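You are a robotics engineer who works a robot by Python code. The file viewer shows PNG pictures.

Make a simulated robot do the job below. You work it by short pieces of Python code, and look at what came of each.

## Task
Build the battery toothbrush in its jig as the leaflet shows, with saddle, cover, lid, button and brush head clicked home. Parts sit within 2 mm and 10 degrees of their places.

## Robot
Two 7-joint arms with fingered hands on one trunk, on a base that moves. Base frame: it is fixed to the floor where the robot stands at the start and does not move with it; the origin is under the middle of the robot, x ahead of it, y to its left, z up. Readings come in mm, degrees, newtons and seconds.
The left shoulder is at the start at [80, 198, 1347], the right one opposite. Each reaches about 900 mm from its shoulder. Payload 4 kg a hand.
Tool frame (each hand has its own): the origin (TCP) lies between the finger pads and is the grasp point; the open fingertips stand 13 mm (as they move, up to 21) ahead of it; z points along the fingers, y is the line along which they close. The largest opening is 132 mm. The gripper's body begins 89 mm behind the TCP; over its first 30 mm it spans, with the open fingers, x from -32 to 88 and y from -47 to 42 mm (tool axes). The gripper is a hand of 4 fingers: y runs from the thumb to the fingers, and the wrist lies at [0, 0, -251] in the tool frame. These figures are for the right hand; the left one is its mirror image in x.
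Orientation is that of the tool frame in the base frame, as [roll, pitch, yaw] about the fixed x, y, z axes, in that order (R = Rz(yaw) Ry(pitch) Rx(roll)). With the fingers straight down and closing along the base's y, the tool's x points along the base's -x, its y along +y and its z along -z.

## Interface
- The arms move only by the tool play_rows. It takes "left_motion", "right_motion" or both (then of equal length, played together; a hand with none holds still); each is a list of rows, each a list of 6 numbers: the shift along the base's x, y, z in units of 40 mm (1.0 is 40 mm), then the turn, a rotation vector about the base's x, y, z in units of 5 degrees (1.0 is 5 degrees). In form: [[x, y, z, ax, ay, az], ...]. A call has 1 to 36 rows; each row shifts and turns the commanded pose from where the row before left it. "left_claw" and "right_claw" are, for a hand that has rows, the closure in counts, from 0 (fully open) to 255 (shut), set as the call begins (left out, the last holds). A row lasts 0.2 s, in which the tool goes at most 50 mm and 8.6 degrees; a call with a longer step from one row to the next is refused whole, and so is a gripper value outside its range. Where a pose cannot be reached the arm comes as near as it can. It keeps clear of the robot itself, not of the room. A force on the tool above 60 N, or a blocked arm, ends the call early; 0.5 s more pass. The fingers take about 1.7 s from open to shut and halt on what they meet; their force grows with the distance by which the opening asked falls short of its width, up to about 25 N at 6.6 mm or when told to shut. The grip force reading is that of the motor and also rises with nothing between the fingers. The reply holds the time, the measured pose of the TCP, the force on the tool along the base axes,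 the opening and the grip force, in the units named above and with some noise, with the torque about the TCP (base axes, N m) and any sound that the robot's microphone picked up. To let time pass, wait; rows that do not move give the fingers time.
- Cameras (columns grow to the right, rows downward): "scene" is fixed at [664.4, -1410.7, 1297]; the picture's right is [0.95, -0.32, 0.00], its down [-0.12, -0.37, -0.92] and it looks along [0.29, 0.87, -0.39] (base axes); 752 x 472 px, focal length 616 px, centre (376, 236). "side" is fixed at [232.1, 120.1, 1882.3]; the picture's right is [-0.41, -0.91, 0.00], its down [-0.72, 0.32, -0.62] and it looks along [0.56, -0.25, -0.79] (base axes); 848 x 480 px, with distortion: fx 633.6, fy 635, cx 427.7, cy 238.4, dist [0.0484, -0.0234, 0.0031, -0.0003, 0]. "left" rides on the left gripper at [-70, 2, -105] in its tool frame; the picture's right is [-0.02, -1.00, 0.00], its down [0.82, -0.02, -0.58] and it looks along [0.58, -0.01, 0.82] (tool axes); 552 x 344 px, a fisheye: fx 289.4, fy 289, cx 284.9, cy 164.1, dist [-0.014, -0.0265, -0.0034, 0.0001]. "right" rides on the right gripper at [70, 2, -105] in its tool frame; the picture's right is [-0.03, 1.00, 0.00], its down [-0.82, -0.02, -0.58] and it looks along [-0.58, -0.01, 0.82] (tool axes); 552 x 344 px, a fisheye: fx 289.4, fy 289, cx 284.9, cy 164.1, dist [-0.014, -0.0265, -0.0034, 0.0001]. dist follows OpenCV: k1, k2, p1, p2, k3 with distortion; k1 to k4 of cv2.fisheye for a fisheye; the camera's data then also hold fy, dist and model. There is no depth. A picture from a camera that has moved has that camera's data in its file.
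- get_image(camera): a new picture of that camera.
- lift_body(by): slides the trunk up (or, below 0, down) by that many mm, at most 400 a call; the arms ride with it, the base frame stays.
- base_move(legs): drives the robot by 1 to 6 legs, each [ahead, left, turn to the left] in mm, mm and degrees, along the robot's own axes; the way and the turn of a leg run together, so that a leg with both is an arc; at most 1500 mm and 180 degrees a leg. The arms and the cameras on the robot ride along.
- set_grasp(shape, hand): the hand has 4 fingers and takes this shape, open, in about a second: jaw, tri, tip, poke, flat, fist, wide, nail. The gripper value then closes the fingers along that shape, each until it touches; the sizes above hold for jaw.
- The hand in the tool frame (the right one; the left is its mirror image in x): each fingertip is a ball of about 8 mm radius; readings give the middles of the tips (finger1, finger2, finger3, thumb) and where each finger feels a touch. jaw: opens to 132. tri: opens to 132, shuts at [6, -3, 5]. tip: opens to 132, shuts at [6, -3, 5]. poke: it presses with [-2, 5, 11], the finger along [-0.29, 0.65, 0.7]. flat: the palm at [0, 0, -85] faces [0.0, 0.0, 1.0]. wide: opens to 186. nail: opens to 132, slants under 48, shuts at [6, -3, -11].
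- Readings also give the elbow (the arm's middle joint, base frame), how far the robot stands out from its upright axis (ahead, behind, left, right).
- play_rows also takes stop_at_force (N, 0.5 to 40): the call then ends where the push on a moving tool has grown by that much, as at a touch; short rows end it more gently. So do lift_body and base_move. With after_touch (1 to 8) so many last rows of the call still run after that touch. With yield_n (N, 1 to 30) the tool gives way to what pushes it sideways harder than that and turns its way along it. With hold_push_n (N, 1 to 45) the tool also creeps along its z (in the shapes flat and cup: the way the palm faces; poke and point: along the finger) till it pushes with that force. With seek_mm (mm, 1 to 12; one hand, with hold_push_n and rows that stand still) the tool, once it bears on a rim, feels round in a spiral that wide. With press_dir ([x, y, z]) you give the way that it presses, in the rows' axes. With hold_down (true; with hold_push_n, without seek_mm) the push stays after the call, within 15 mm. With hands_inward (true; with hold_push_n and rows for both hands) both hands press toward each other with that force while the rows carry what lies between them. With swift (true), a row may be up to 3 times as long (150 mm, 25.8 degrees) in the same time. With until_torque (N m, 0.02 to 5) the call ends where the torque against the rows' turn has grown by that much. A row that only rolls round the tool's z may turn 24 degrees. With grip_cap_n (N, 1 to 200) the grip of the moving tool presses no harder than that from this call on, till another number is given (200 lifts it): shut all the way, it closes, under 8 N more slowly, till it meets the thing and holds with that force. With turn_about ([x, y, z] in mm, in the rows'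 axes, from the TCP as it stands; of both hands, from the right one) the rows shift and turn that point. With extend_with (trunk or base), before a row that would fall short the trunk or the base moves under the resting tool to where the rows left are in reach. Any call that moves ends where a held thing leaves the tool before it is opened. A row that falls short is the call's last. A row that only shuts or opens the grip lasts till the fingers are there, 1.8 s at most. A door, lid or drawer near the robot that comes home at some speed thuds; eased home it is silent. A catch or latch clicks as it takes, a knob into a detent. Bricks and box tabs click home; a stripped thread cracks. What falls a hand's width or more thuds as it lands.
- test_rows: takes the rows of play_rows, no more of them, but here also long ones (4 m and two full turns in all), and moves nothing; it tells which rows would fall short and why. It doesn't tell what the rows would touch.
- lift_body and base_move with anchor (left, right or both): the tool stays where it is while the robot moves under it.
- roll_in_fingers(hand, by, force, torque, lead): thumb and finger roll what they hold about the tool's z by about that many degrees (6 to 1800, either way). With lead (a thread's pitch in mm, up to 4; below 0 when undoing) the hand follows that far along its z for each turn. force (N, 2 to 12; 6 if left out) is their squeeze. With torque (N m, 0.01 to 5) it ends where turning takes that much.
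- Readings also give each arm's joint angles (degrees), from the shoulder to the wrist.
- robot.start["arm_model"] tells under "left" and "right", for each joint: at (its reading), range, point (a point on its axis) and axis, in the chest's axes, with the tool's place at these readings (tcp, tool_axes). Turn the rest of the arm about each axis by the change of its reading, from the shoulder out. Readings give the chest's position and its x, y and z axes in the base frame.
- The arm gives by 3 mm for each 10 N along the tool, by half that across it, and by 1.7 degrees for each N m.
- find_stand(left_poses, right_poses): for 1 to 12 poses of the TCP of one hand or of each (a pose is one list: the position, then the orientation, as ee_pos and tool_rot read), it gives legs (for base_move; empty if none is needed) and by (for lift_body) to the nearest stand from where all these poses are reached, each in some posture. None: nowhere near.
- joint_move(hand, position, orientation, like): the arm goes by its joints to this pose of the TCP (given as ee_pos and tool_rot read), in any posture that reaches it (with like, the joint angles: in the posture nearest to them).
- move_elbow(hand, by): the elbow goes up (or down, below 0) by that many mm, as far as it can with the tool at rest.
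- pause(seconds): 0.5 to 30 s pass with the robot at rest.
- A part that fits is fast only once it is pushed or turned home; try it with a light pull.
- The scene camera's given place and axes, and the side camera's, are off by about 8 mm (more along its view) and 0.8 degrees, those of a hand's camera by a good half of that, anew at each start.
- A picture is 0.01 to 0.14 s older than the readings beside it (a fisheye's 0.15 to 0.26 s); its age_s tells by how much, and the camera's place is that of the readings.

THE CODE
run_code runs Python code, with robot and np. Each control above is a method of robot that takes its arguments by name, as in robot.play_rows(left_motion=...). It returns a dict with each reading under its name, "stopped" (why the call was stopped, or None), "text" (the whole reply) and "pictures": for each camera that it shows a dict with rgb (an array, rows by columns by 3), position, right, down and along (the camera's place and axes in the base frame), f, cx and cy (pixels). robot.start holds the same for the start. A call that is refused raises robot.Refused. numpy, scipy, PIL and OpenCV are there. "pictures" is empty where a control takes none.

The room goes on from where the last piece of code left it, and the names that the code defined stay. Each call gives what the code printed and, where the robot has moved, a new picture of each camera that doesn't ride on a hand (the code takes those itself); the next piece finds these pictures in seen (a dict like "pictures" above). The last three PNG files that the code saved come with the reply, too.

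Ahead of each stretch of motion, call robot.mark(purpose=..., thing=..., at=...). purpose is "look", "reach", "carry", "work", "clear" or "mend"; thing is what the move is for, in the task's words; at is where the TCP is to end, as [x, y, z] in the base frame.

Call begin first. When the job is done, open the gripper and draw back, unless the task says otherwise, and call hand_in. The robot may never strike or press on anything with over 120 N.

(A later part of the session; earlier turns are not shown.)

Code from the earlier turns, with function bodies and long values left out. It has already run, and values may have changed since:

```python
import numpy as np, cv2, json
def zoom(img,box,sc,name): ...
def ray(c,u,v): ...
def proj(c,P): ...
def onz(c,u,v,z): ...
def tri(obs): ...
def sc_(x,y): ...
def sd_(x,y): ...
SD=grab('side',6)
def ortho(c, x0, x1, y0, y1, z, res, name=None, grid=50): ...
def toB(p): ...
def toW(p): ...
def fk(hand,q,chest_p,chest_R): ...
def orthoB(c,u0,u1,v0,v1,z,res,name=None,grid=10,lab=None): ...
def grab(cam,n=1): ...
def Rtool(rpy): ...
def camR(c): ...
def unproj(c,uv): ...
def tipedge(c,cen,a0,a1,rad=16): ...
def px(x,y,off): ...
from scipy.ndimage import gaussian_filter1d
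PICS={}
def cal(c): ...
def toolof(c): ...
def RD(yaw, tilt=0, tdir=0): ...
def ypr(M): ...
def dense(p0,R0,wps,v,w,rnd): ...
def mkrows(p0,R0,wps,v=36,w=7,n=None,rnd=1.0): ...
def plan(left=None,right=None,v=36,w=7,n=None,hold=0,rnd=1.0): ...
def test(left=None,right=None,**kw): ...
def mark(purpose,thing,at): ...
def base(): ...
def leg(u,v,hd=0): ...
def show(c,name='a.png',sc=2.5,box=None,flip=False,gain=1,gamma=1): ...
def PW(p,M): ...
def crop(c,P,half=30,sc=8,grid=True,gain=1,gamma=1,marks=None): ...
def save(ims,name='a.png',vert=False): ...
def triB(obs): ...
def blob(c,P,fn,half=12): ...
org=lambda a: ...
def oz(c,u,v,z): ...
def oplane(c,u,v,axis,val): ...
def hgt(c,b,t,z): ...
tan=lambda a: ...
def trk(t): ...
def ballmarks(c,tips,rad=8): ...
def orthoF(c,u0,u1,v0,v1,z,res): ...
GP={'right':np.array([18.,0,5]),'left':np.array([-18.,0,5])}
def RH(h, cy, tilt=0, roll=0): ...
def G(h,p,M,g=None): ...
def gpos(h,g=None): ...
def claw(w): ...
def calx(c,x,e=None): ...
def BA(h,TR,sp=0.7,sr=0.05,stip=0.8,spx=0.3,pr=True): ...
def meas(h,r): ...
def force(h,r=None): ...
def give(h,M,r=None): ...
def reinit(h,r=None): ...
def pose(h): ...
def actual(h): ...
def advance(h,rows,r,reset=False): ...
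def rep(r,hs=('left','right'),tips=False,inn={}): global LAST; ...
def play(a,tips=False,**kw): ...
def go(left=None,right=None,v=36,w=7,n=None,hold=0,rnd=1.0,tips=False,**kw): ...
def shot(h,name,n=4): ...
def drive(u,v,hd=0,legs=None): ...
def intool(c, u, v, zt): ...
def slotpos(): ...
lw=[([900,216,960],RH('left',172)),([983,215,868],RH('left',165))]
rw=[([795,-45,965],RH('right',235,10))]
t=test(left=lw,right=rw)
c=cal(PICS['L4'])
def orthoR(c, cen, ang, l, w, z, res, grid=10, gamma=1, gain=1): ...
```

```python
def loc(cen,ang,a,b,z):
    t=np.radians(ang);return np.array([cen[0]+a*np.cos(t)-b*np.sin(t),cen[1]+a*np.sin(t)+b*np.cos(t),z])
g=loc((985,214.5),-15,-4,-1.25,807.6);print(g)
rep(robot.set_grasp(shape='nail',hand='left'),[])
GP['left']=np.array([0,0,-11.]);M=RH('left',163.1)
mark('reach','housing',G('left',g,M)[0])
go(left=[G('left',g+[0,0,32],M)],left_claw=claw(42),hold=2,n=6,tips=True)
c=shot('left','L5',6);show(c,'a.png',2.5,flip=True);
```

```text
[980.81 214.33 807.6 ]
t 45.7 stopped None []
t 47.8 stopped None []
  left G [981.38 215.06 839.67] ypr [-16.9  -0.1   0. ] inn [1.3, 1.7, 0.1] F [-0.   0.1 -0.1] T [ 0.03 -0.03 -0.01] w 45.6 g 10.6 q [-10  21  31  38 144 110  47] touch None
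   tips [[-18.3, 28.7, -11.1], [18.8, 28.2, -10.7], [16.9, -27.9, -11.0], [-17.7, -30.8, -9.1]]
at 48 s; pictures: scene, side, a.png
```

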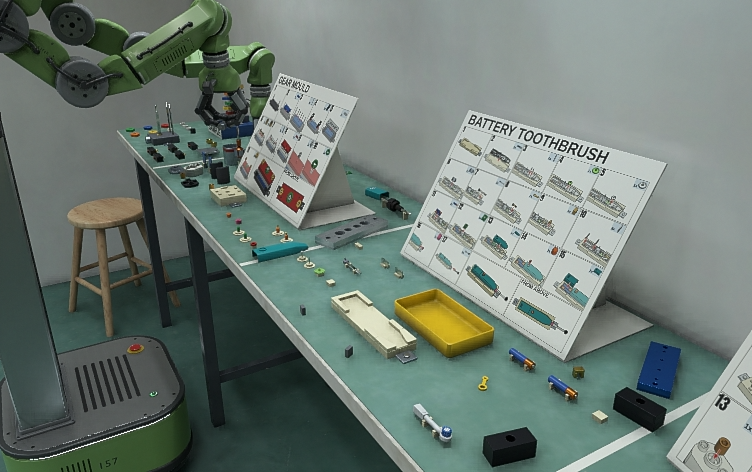

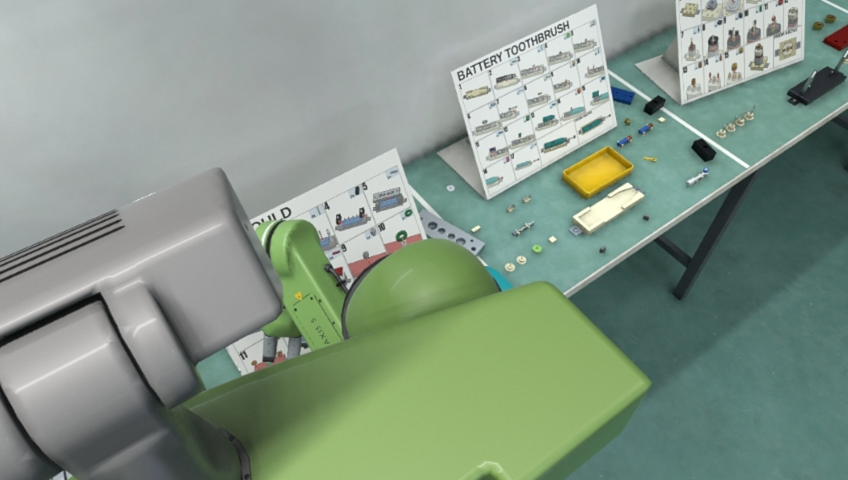

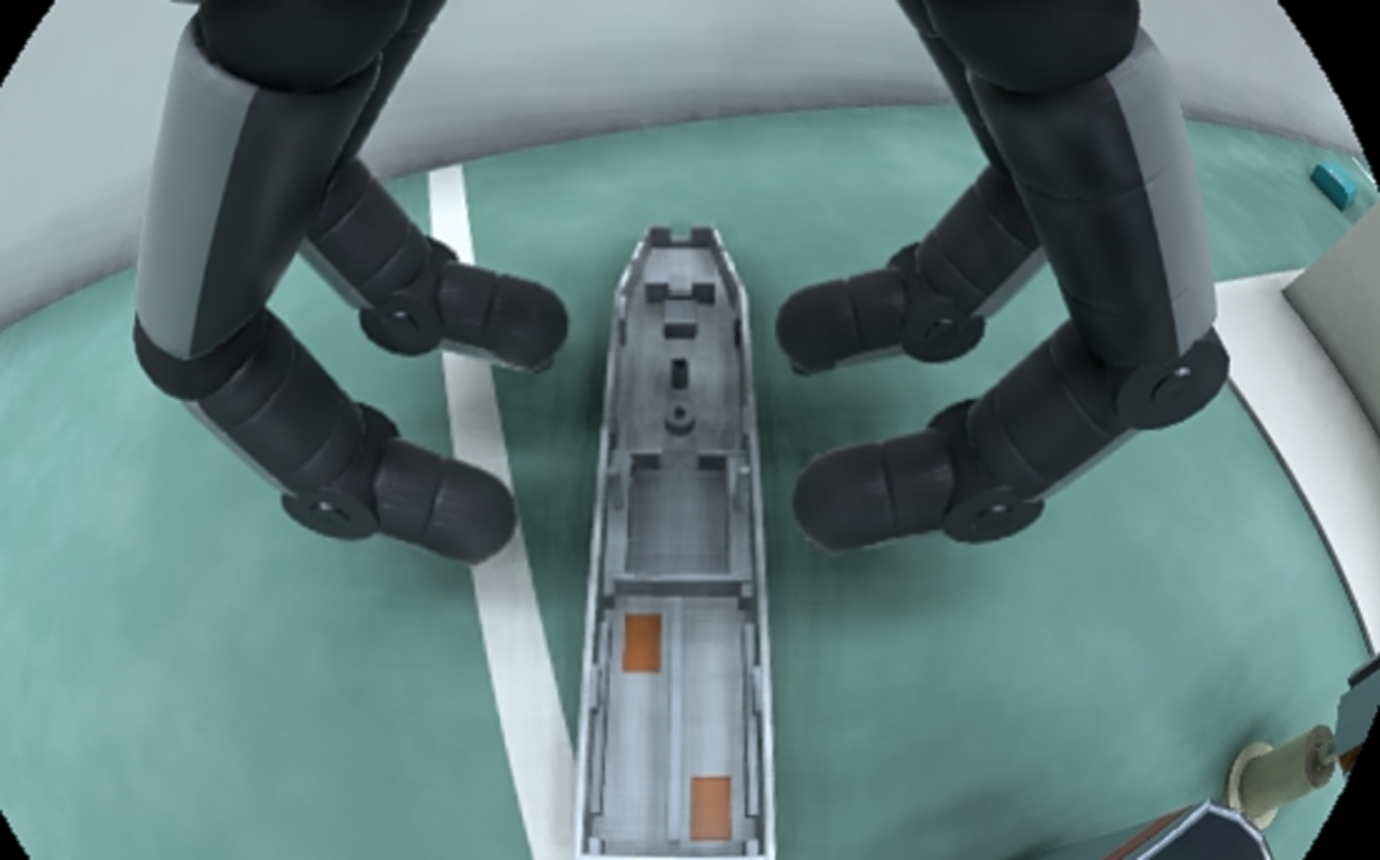

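```python
def edges(c,cen,ang,z,As,w=24,sm=3):
    res=0.1;out=[]
    for a in As:
        im=orthoR(c,cen,ang,(a-sm,a+sm),(-w,w),z,res,0).astype(float);pr=(im[...,0]+im[...,2]-1.6*im[...,1]).mean(0)
        bg=np.median(np.r_[pr[:20],pr[-20:]]);d=np.gradient(gaussian_filter1d(im[...,0].mean(0),2));n=len(d)
        i=np.argmax(d[:n//2-120]);j=n//2+120+np.argmin(d[n//2+120:])
        out.append((a,w-i*res,w-j*res))
    return np.array(out)
for k in('L4','L5'):
    e=edges(cal(PICS[k]),g[:2],-16.9,809.3,[-50,-35,-20,0,20,50],21);print(k,np.c_[e[:,0],(e[:,1]+e[:,2])/2,e[:,1]-e[:,2]].T)
```

```text
L4 [[-50.   -35.   -20.     0.    20.    50.  ]
 [ -0.2   -0.15  -0.25  -0.3   -0.25  -0.25]
 [ 33.2   33.3   33.3   33.2   33.3   33.3 ]]
L5 [[-50.   -35.   -20.     0.    20.    50.  ]
 [ -1.05  -0.9   -0.9   -1.    -0.85  -2.55]
 [ 32.9   33.    33.    32.8   32.9   29.3 ]]
at 48 s; pictures: none, as the robot has not moved
```

```python
g=loc(g[:2],-16.9,0,-0.9,805.0)
go(left=[G('left',g+[0,0,9],M)],v=12)
go(left=[G('left',g,M)],v=1.6,stop_at_force=2.5,hold=0,tips=True)
```

```text
t 49.1 stopped None []
  left G [980.64 213.71 814.15] ypr [-16.9  -0.    0. ] inn [0.2, 0.8, 0.5] F [ 0.1 -0.2  0.8] T [-0.02  0.01  0.  ] w 41.3 g 0.2 q [-10  24  26  36 147 104  50] touch None
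t 51.2 stopped stopped in row 8 (left hand): the force on the tool changed by as much as was asked; the commanded pose now lies on the row's line, as far along as the tool got ["stopped in row 8 (left hand): the force on the tool changed by as much as was asked; the commanded pose now lies on the row's line, as far along as the tool got"]
  left G [981.25 213.71 807.92] ypr [-17.   -0.1   0. ] inn ([0.8, 0.3, 2.2], 'reset') F [-0.6 -0.1  2.4] T [-0.03  0.04  0.  ] w 41.4 g 0.0 q [-10  24  25  36 148 103  51] touch [[-17.7, 24.6, -2.4], [18.4, 24.9, -1.9], [19.5, -25.3, -1.5], None]
   tips [[-18.5, 29.2, -10.2], [17.6, 29.3, -10.6], [18.6, -28.8, -11.4], [-18.2, -28.5, -11.1]]
at 51 s; pictures: scene, side
```

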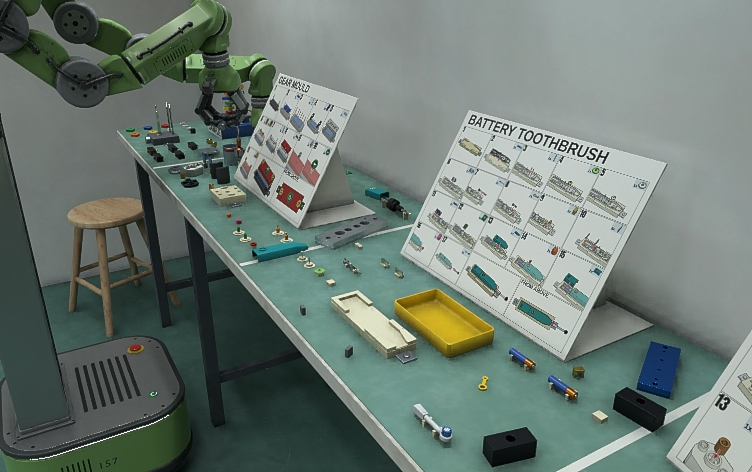

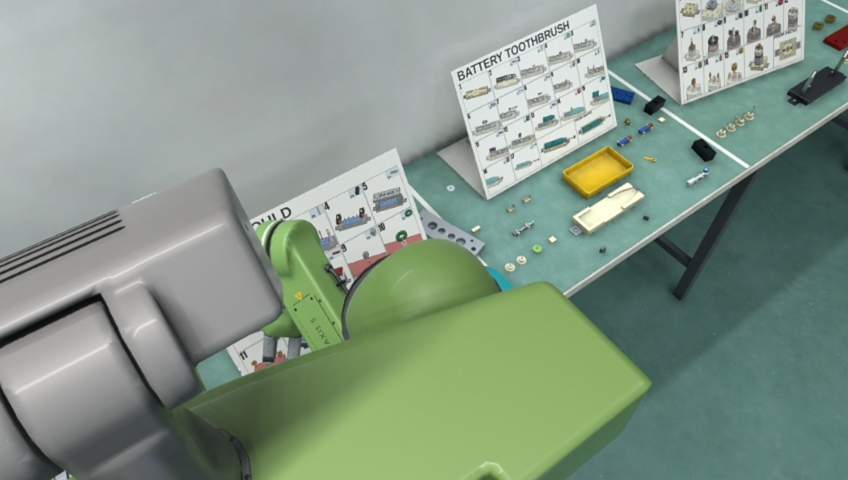

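```python
go(left=[(None,None)],left_claw=255,grip_cap_n=12,hold=3,tips=True)
shot('left','L6',6)
mark('carry','housing',[765,215,975])
p,M=pose('left')
go(left=[(p+[0,0,25],M)],v=8,hold=2,tips=True)
c=shot('left','L7',6)
save([crop(cal(PICS[k]),(280,135),(70,135),3,gamma=0.8) for k in('L6','L7')])
```

```text
t 52.5 stopped None []
  left G [981.34 213.72 807.2 ] ypr [-17.   -0.1   0. ] inn [-1.5, 0.1, 0.4] F [-0.1 -0.   1.5] T [0.02 0.03 0.  ] w 29.3 g 12.3 q [-10  24  25  36 148 103  51] touch [[-18.2, 14.9, -11.6], [17.5, 16.0, -12.1], [18.4, -16.6, -10.8], [-18.7, -17.8, -11.7]]
   tips [[-18.5, 21.1, -11.6], [17.5, 21.3, -11.5], [18.8, -21.6, -11.2], [-17.7, -23.1, -11.9]]
t 54.2 stopped None []
  left G [981.39 213.88 832.38] ypr [-17.   -0.1   0. ] inn [0.1, 0.3, 0.3] F [-0.3  0.2 -0.2] T [ 0.04  0.02 -0.02] w 29.1 g 12.2 q [-10  22  30  38 145 109  48] touch [[-18.7, 15.4, -11.8], [19.5, 16.4, -11.3], [17.8, -17.1, -10.7], [-19.3, -18.2, -11.6]]
   tips [[-18.5, 21.1, -11.6], [17.5, 21.3, -11.5], [18.8, -21.6, -11.2], [-17.7, -23.1, -11.9]]
crop origin 210 0 scale 3
crop origin 210 0 scale 3
at 54 s; pictures: scene, side, a.png
```

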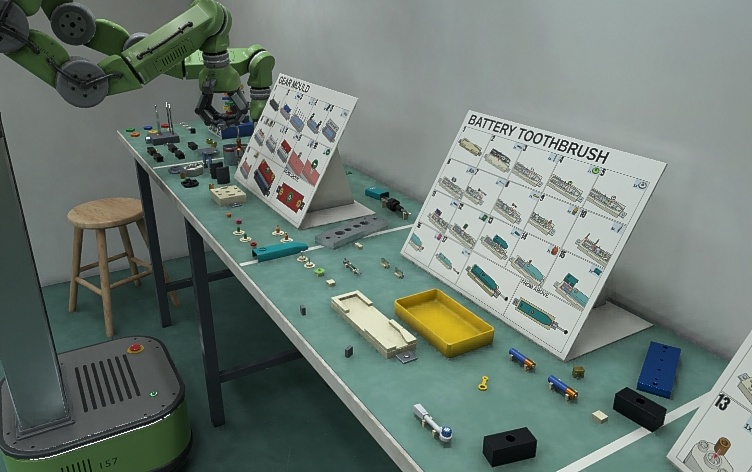

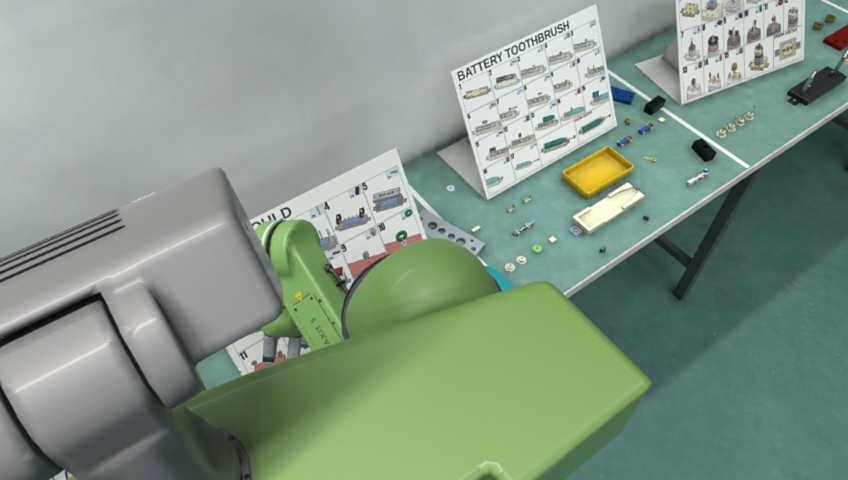

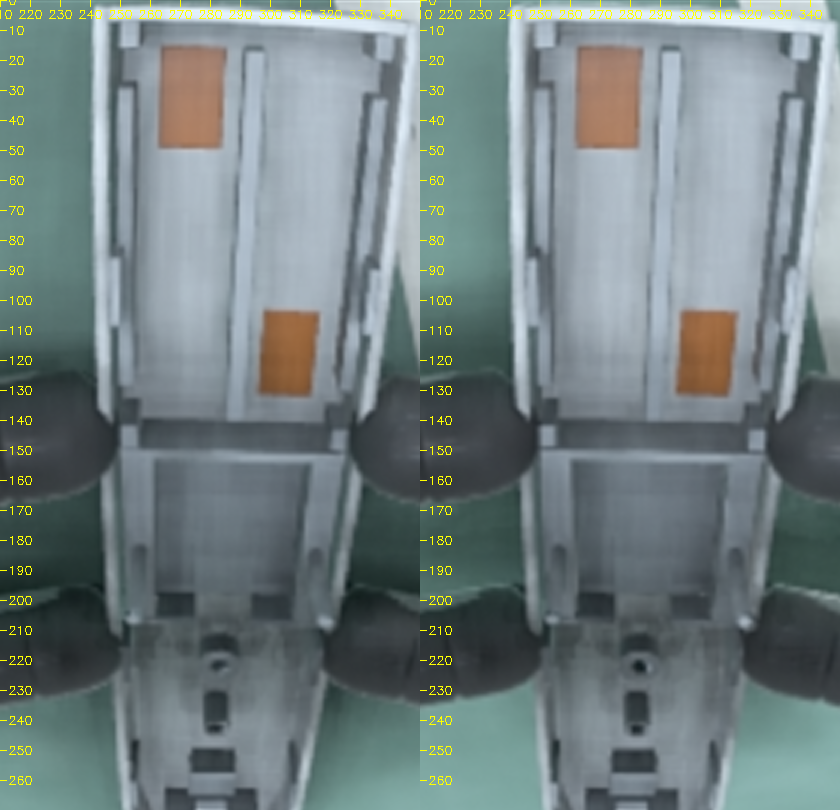

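```python
mark('carry','housing',[770,-650,965])
lw=[([978,215,880],RH('left',163)),([910,225,950],RH('left',140)),([790,240,965],RH('left',95))]
t=test(left=lw)
if 'every row' in t['text']:
    go(left=lw,v=32)
    drive(370,-790)
    print(slotpos())
    c=shot('left','L8',4);show(c,'a.png',2,flip=True);c=shot('right','R12',4);show(c,'b.png',2,flip=True)
```

```text
every row is in reach
left fingertips at the last pose, as now bent (base frame): [[697.0, 410.0, 978.0], [708.0, 376.0, 978.0], [749.0, 389.0, 977.0], [739.0, 423.0, 978.0]]
t 57.5 stopped None []
  left G [790.01 239.84 977.3 ] ypr [-84.8   0.1  -0.1] inn [0.0, -0.2, 1.7] F [-0.2 -0.1  0.2] T [0.01 0.01 0.01] w 28.7 g 12.2 q [-11 -45  94  63 122 145 -41] touch [[-18.2, 16.1, -11.4], [19.1, 15.8, -10.5], [18.5, -16.8, -11.7], [-19.4, -16.8, -12.0]]
t 63.1 stopped None []
t 63.9 stopped None []
  left G [ 774.89 -639.87  977.91] ypr [-84.4  -0.   -0. ] inn None F [-0.2 -0.2 -0.2] T [ 0.    0.   -0.02] w 28.7 g 11.8 q [-11 -45  94  63 122 145 -41] touch [[-18.5, 15.6, -11.3], [18.5, 15.9, -11.5], [18.1, -17.5, -11.7], [-19.3, -17.3, -12.3]]
  right G [ 770.41 -940.9   970.95] ypr [-124.6    5.5    8.5] inn None F [-0.1 -0.1 -0.4] T [-0.03  0.01  0.02] w 4.3 g 7.0 q [ -2 -40  75  83 129 147 -19] touch [[18.5, 9.1, -9.3], None, None, [17.4, -8.7, -5.5]]
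base (array([ 371.12, -773.36, 1341.3 ]), np.float64(0.2516283626339568))
(np.float64(268.93), np.float64(94.61), np.int64(141))
at 64 s; pictures: scene, side, a.png, b.png
```

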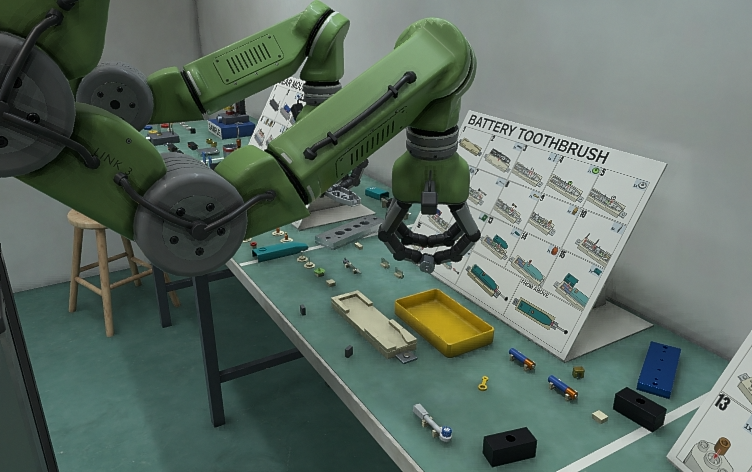

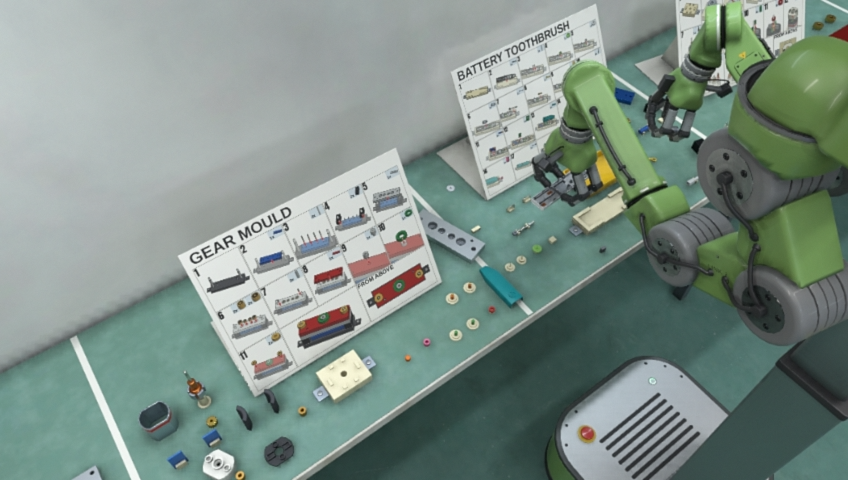

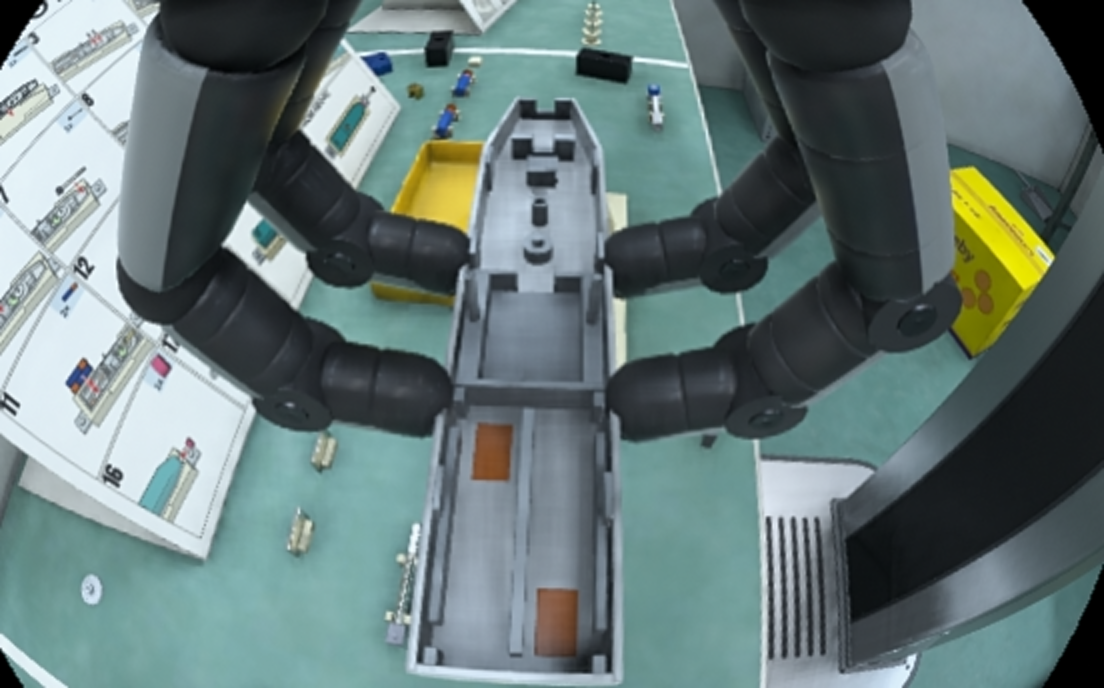

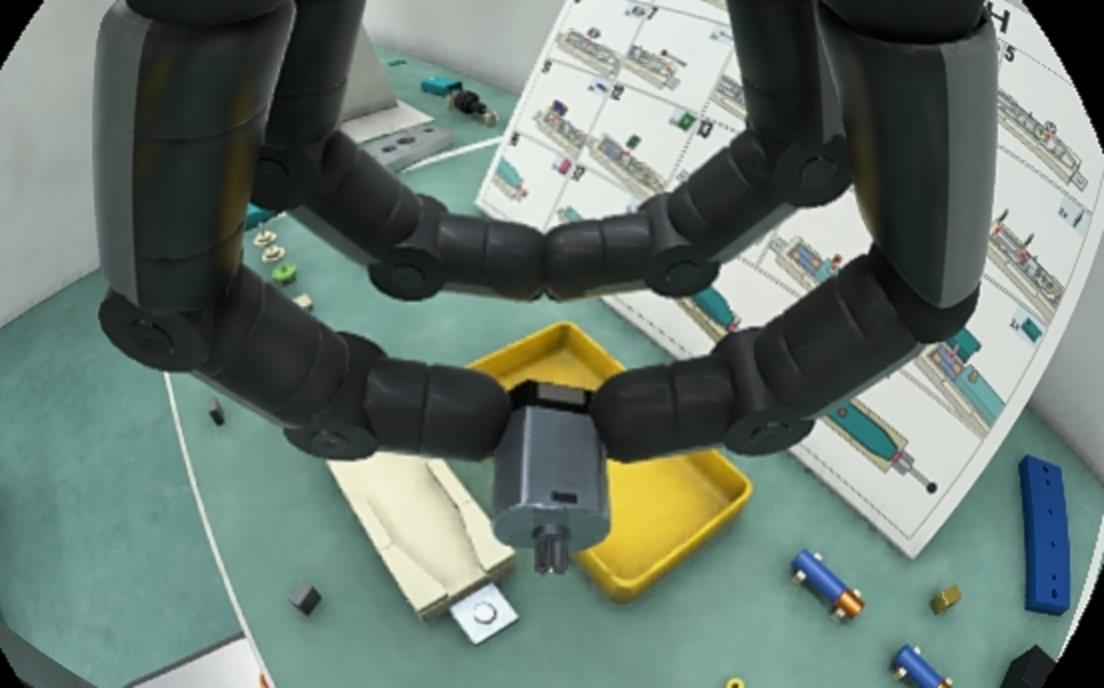

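```python
c=cal(PICS['R12'])
for n,q in dict(tab=(552-242.5,344-307),link=(552-367.5,344-342),blk=(552-153,344-299)).items(): print(n,oz(c,*q,801))
M=RH('right',270,10);g=np.array([766,-992,824.])
mark('mend','motor',G('right',g-[0,0,10],M)[0])
rw=[G('right',[768,-985,880],RH('right',262,10)),G('right',g,M)]
t=test(right=rw,v=24)
if 'every row' in t['text']:
    go(right=rw,v=24,w=5)
    print(slotpos())
    go(right=[G('right',g-[0,0,13],M)],v=1.8,stop_at_force=1.5,tips=True)
    c=shot('right','R13',3);show(c,'a.png',2,flip=True)
```

```text
tab [ 764.79 -905.13  801.  ]
link [ 829.27 -999.72  801.  ]
blk [ 696.97 -854.65  801.  ]
every row is in reach
right fingertips at the last pose, as now bent (base frame): [[941.0, -814.0, 824.0], [941.0, -778.0, 829.0], [953.0, -775.0, 829.0], [969.0, -809.0, 824.0]]
t 66.4 stopped None []
  right G [ 764.93 -990.4   824.1 ] ypr [-90.   -0.2  10.2] inn [-1.7, 2.5, 0.2] F [-0.4 -0.2  0.2] T [-0.02  0.02 -0.01] w 4.3 g 7.1 q [  8 -33  57  74 148 122 -49] touch [[17.6, 8.9, -8.9], None, None, [17.3, -8.7, -5.7]]
(np.float64(268.77), np.float64(93.71), np.int64(141))
t 68.9 stopped stopped in row 10 (right hand): the force on the tool changed by as much as was asked; the commanded pose now lies on the row's line, as far along as the tool got ["stopped in row 10 (right hand): the force on the tool changed by as much as was asked; the commanded pose now lies on the row's line, as far along as the tool got"]
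  right G [ 766.97 -991.64  814.61] ypr [-90.    0.2   9.8] inn ([1.0, 0.3, 3.5], 'reset') F [-0.7  0.1 -0.1] T [ 0.03 -0.01  0.01] w 4.4 g 6.9 q [  8 -32  55  73 149 120 -48] touch [[17.5, 9.5, -9.8], None, None, [17.6, -8.9, -6.0]]
   tips [[18.0, 14.4, -10.5], [-18.7, 5.8, -10.3], [-18.4, -6.2, -9.4], [19.4, -14.2, -10.7]]
at 69 s; pictures: scene, side, a.png
```

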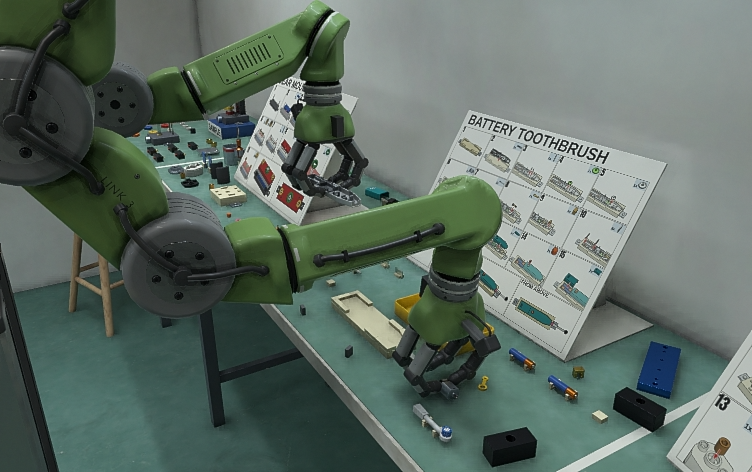

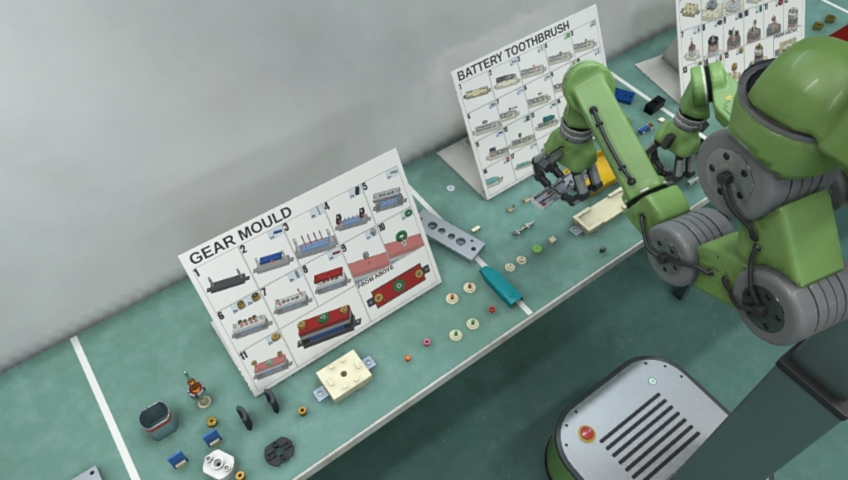

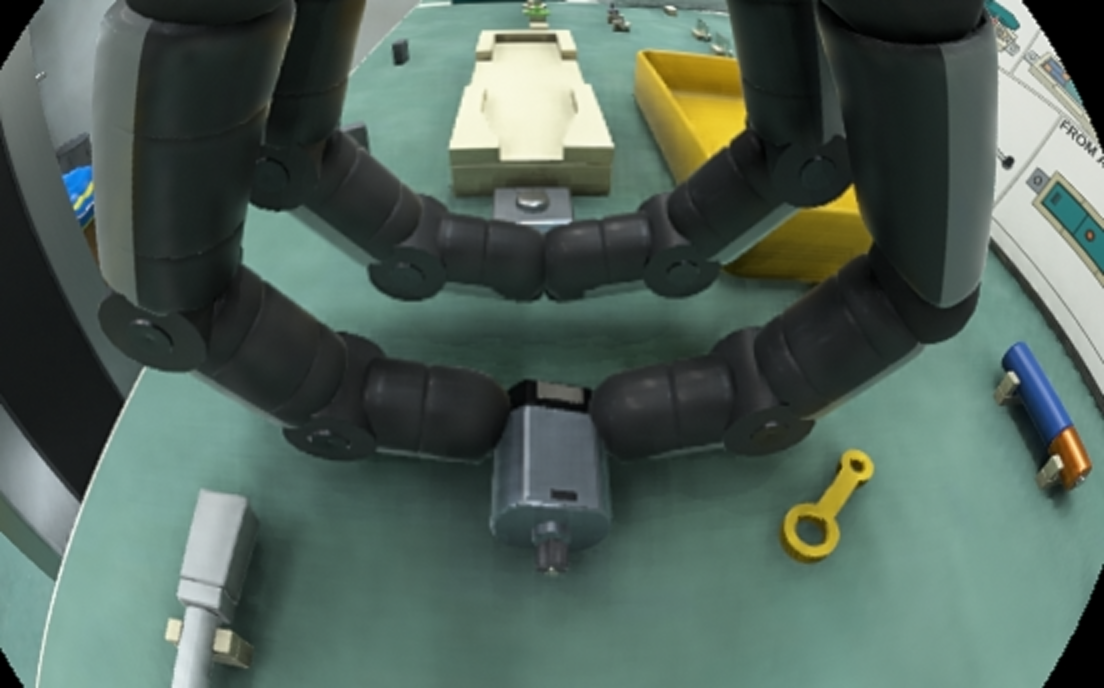

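```python
mark('clear','motor',[767,-945,885])
p,M=pose('right')
go(right=[(p-[0,0,1.0],M)],right_claw=claw(32),n=2,hold=1)
go(right=[(p+[0,0,30],M),([767,-945,885],RH('right',270,10))],right_claw=claw(100),hold=3,v=24)
c=shot('right','R14',8);show(c,'a.png',2.5,flip=True,gamma=1.3)
```

```text
t 70.8 stopped None []
  right G [ 766.65 -992.45  813.43] ypr [-90.    0.2   9.9] inn [-0.6, -1.5, -0.3] F [0.1 0.1 0.5] T [ 0.02 -0.02  0.  ] w 32.2 g 0.0 q [  9 -32  55  73 149 120 -48] touch None
t 73.5 stopped None []
  right G [ 767.01 -964.53  891.91] ypr [-90.    0.1  10. ] inn [0.1, 0.2, -1.9] F [-0.2  0.3  0.1] T [-0.04  0.01 -0.01] w 99.1 g 0.1 q [  4 -38  67  77 140 135 -51] touch None
at 74 s; pictures: scene, side, a.png
```

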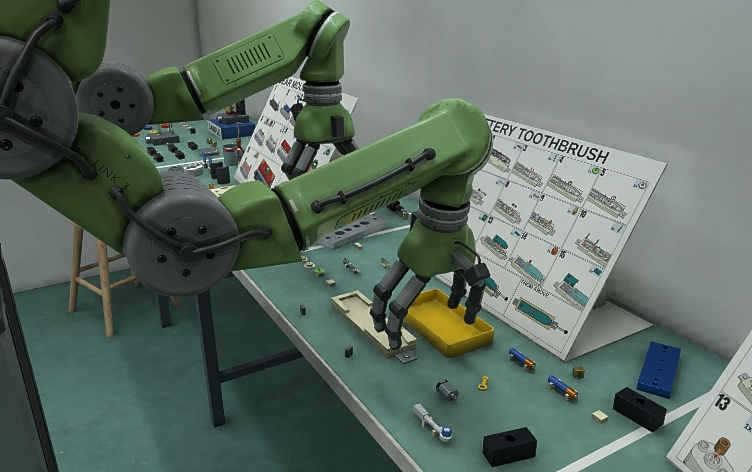

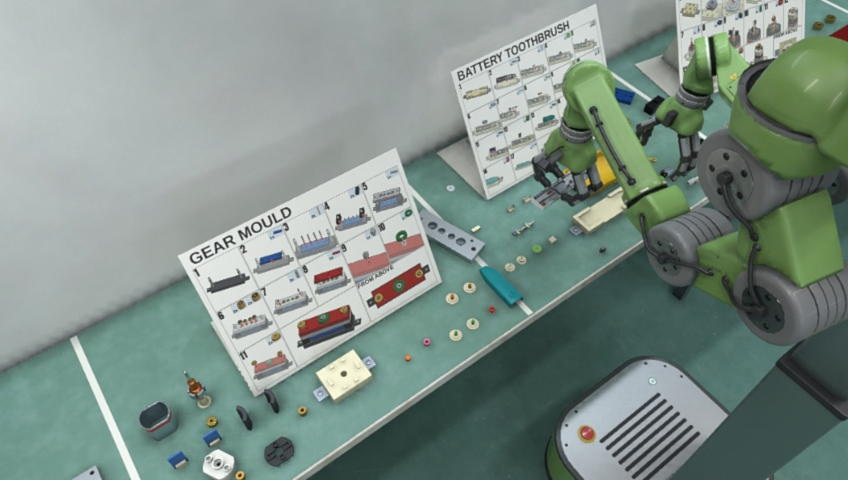

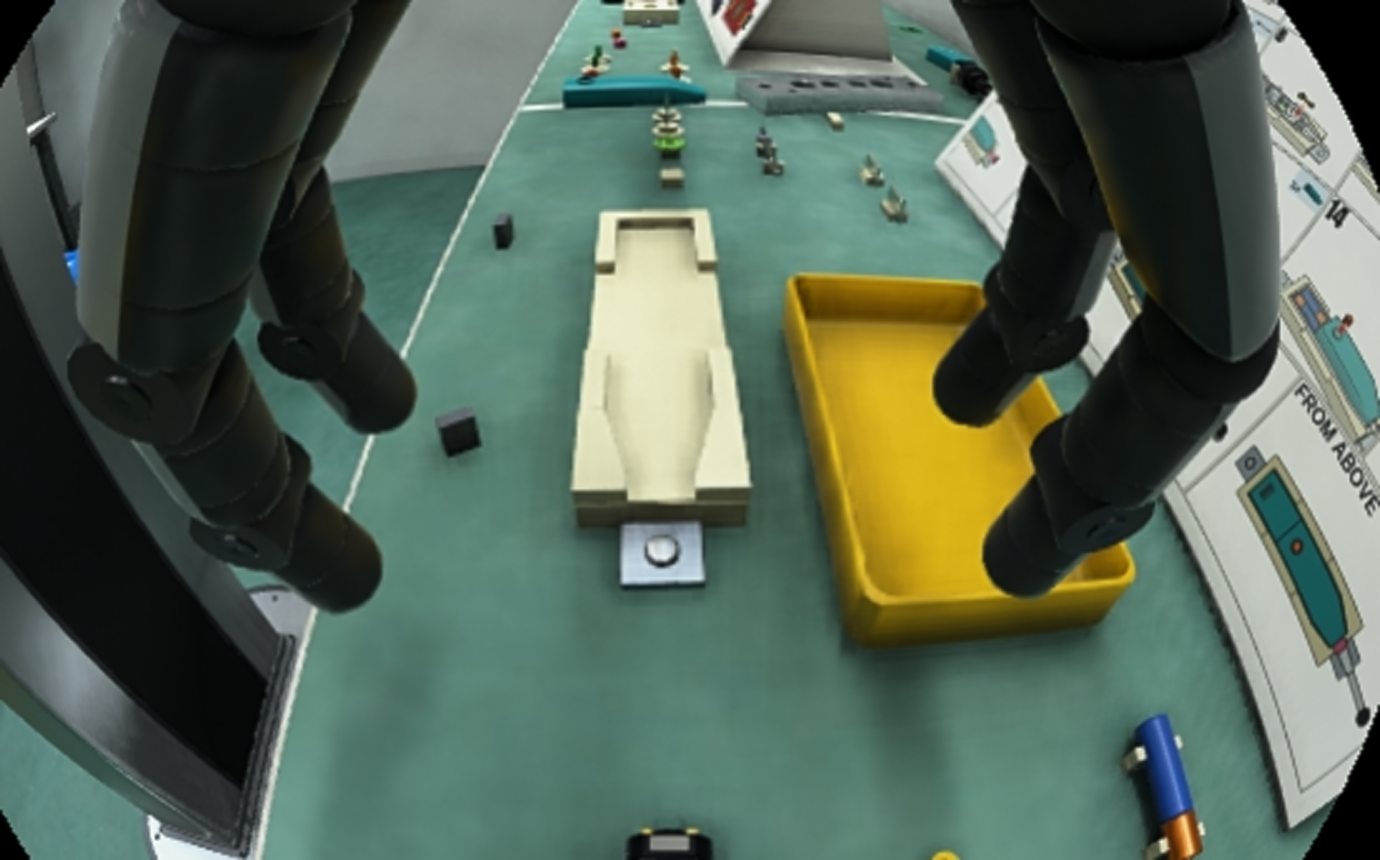

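```python
c=cal(PICS['R14'])
save([crop(c,(286,145),(45,30),9,gamma=1.4),crop(c,(289,245),(32,22),9,gamma=1.4)],'a.png')
```

```text
crop origin 241 115 scale 9
crop origin 257 223 scale 9
at 74 s; pictures: a.png
```

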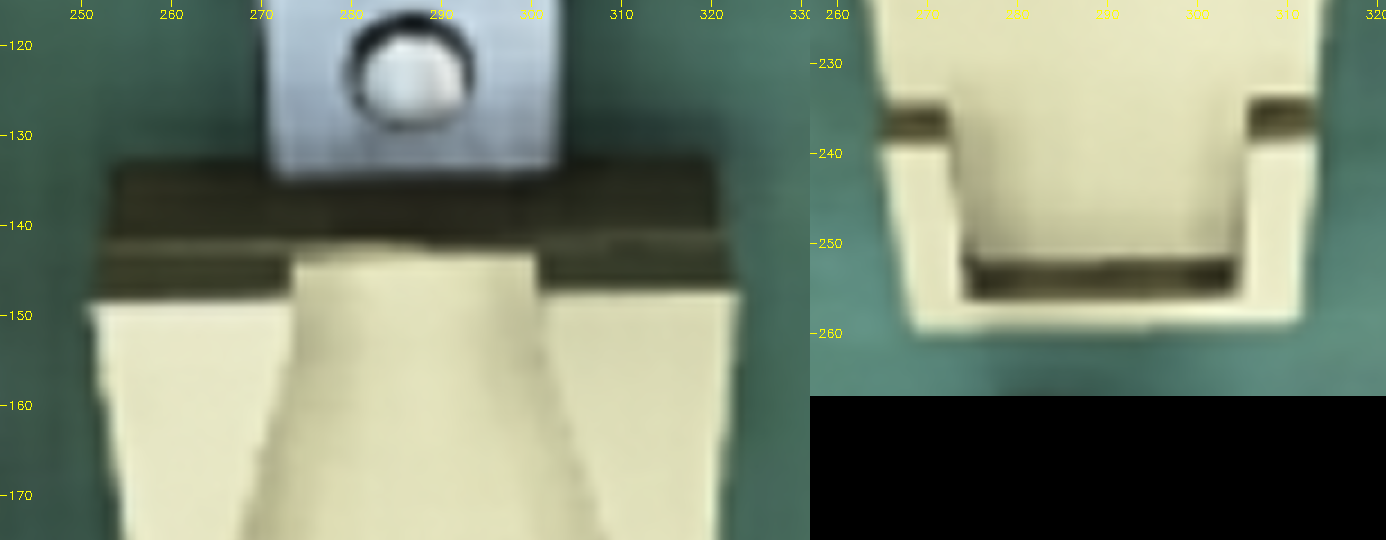

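```python
ZT=799.0
for b,t in [((253.5,133),(251.3,148.7)),((320.5,132.2),(323,147.4))]:
    p=oz(c,*b,ZT);print(p,oplane(c,*t,1,p[1]))
print(oplane(c,287,143,1,p[1]))
zf,zw=811,817
for b,t in [((289,251.8),(289,256.2)),((268,234.5),(268,239)),((309,234),(309,238.5))]:
    p=oz(c,*b,zf);print(p,oplane(c,*t,1,p[1]))
save([orthoR(cal(PICS[k]),(765,-810),-90,(-110,110),(-32,32),817,0.2,gamma=1.5) for k in('R14','R13','R12')]+[orthoR(dict(SD,rgbf=SD['rgb'].astype(np.float32)),(765,-810),-90,(-110,110),(-32,32),817,0.2,gamma=1.5)])
```

```text
[ 789.03 -891.98  799.  ] [ 789.15 -891.98  816.59]
[ 738.9  -891.88  799.  ] [ 738.68 -891.88  816.09]
[ 764.01 -891.88  810.97]
[ 763.89 -726.9   811.  ] [ 763.93 -726.9   816.79]
[ 785.5  -766.71  811.  ] [ 785.31 -766.71  816.49]
[ 742.76 -766.82  811.  ] [ 743.02 -766.82  816.49]
at 74 s; pictures: a.png
```

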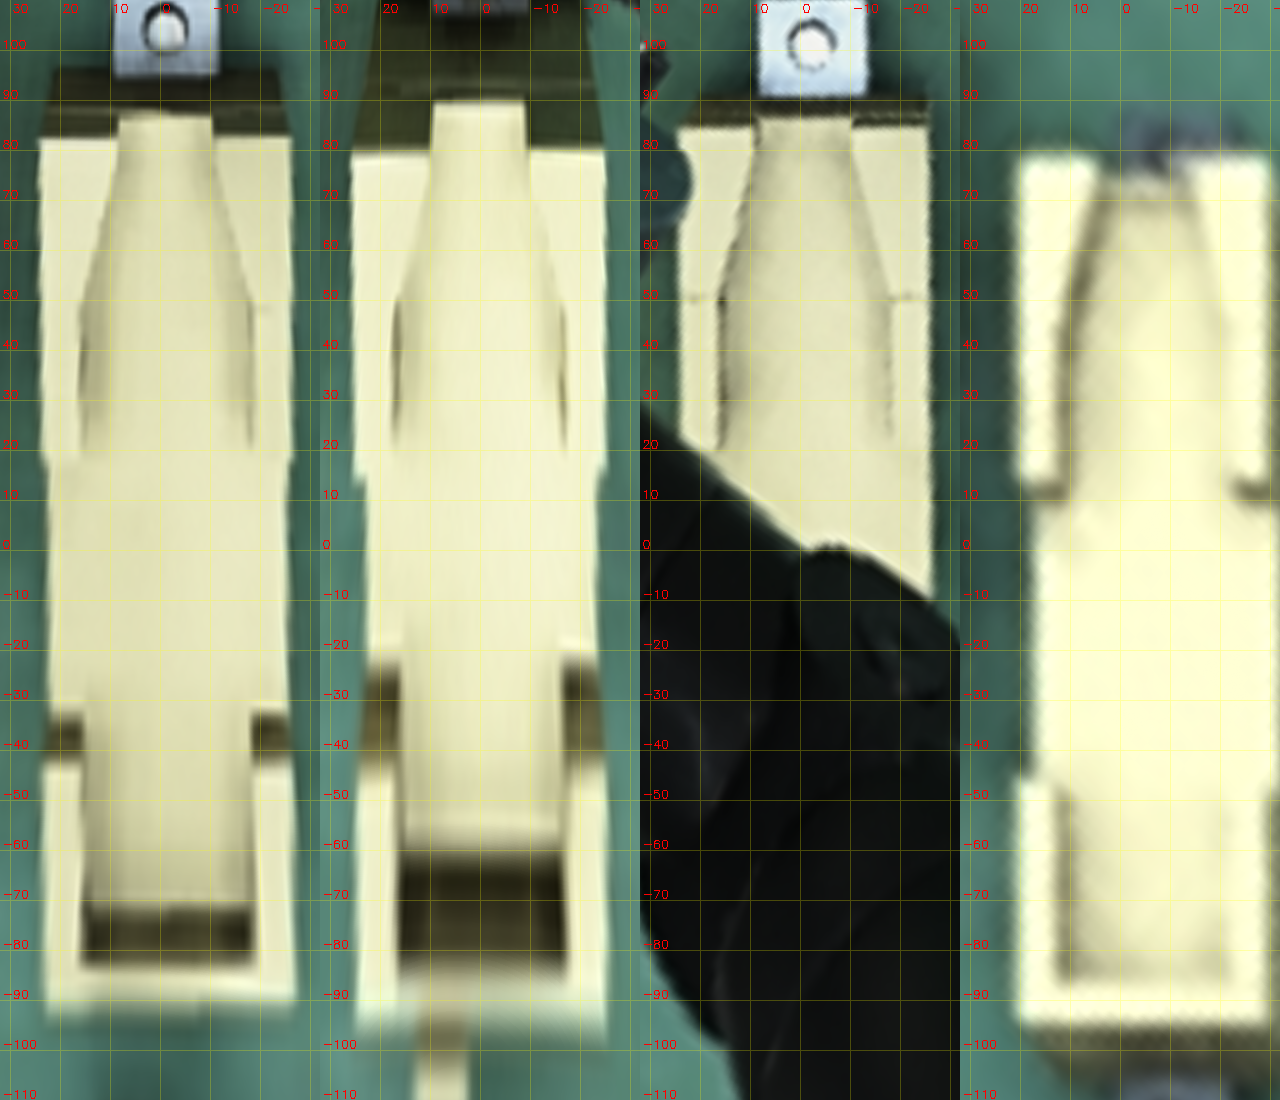

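```python
c=shot('left','L9',4);g=gpos('left');yaw=ypr(pose('left')[1])[0]
e=edges(c,g[:2],yaw,g[2]+1.6,[-62,-50,-40,0,35,50],21,2);print(np.c_[e[:,0],(e[:,1]+e[:,2])/2,e[:,1]-e[:,2]].T)
im0=orthoR(c,g[:2],yaw,(-80,95),(-25,25),g[2]+1.6,0.17)
M=RH('left',90);gt=np.array([764.5,-798.5,836])
mark('carry','housing',G('left',gt-[0,0,16],M)[0])
lw=[G('left',[768,-770,895],M),G('left',gt,M)]
t=test(left=lw)
if 'every row' in t['text']:
    go(left=lw,v=28,hold=3)
    c=shot('left','L10',6);c2=shot('right','R15',6)
    save([im0,crop(c,(290,100),(90,100),5,gamma=1.2)],'a.png');save(crop(c2,(287,195),(70,70),7,gamma=1.2),'b.png')
```

```text
[[-62.   -50.   -40.     0.    35.    50.  ]
 [  0.45   1.9   -0.85  -1.7   -0.3   -0.6 ]
 [ 29.5   27.8   27.7   33.    25.8   25.6 ]]
every row is in reach
left fingertips at the last pose, as now bent (base frame): [[889.0, -609.0, 836.0], [897.0, -644.0, 835.0], [939.0, -635.0, 835.0], [932.0, -599.0, 836.0]]
t 76.2 stopped None []
  left G [ 764.23 -798.95  834.43] ypr [-90.1   0.1  -0.1] inn [-0.4, -0.7, -2.2] F [ 0.  -0.1 -0.2] T [-0.02  0.    0.02] w 28.6 g 11.4 q [-36 -19  56  60 139 120  -6] touch [[-17.4, 15.0, -11.7], [18.3, 16.3, -10.7], [18.1, -16.5, -10.7], [-19.0, -18.5, -12.1]]
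crop origin 200 0 scale 5
crop origin 217 125 scale 7
at 76 s; pictures: scene, side, a.png, b.png
```

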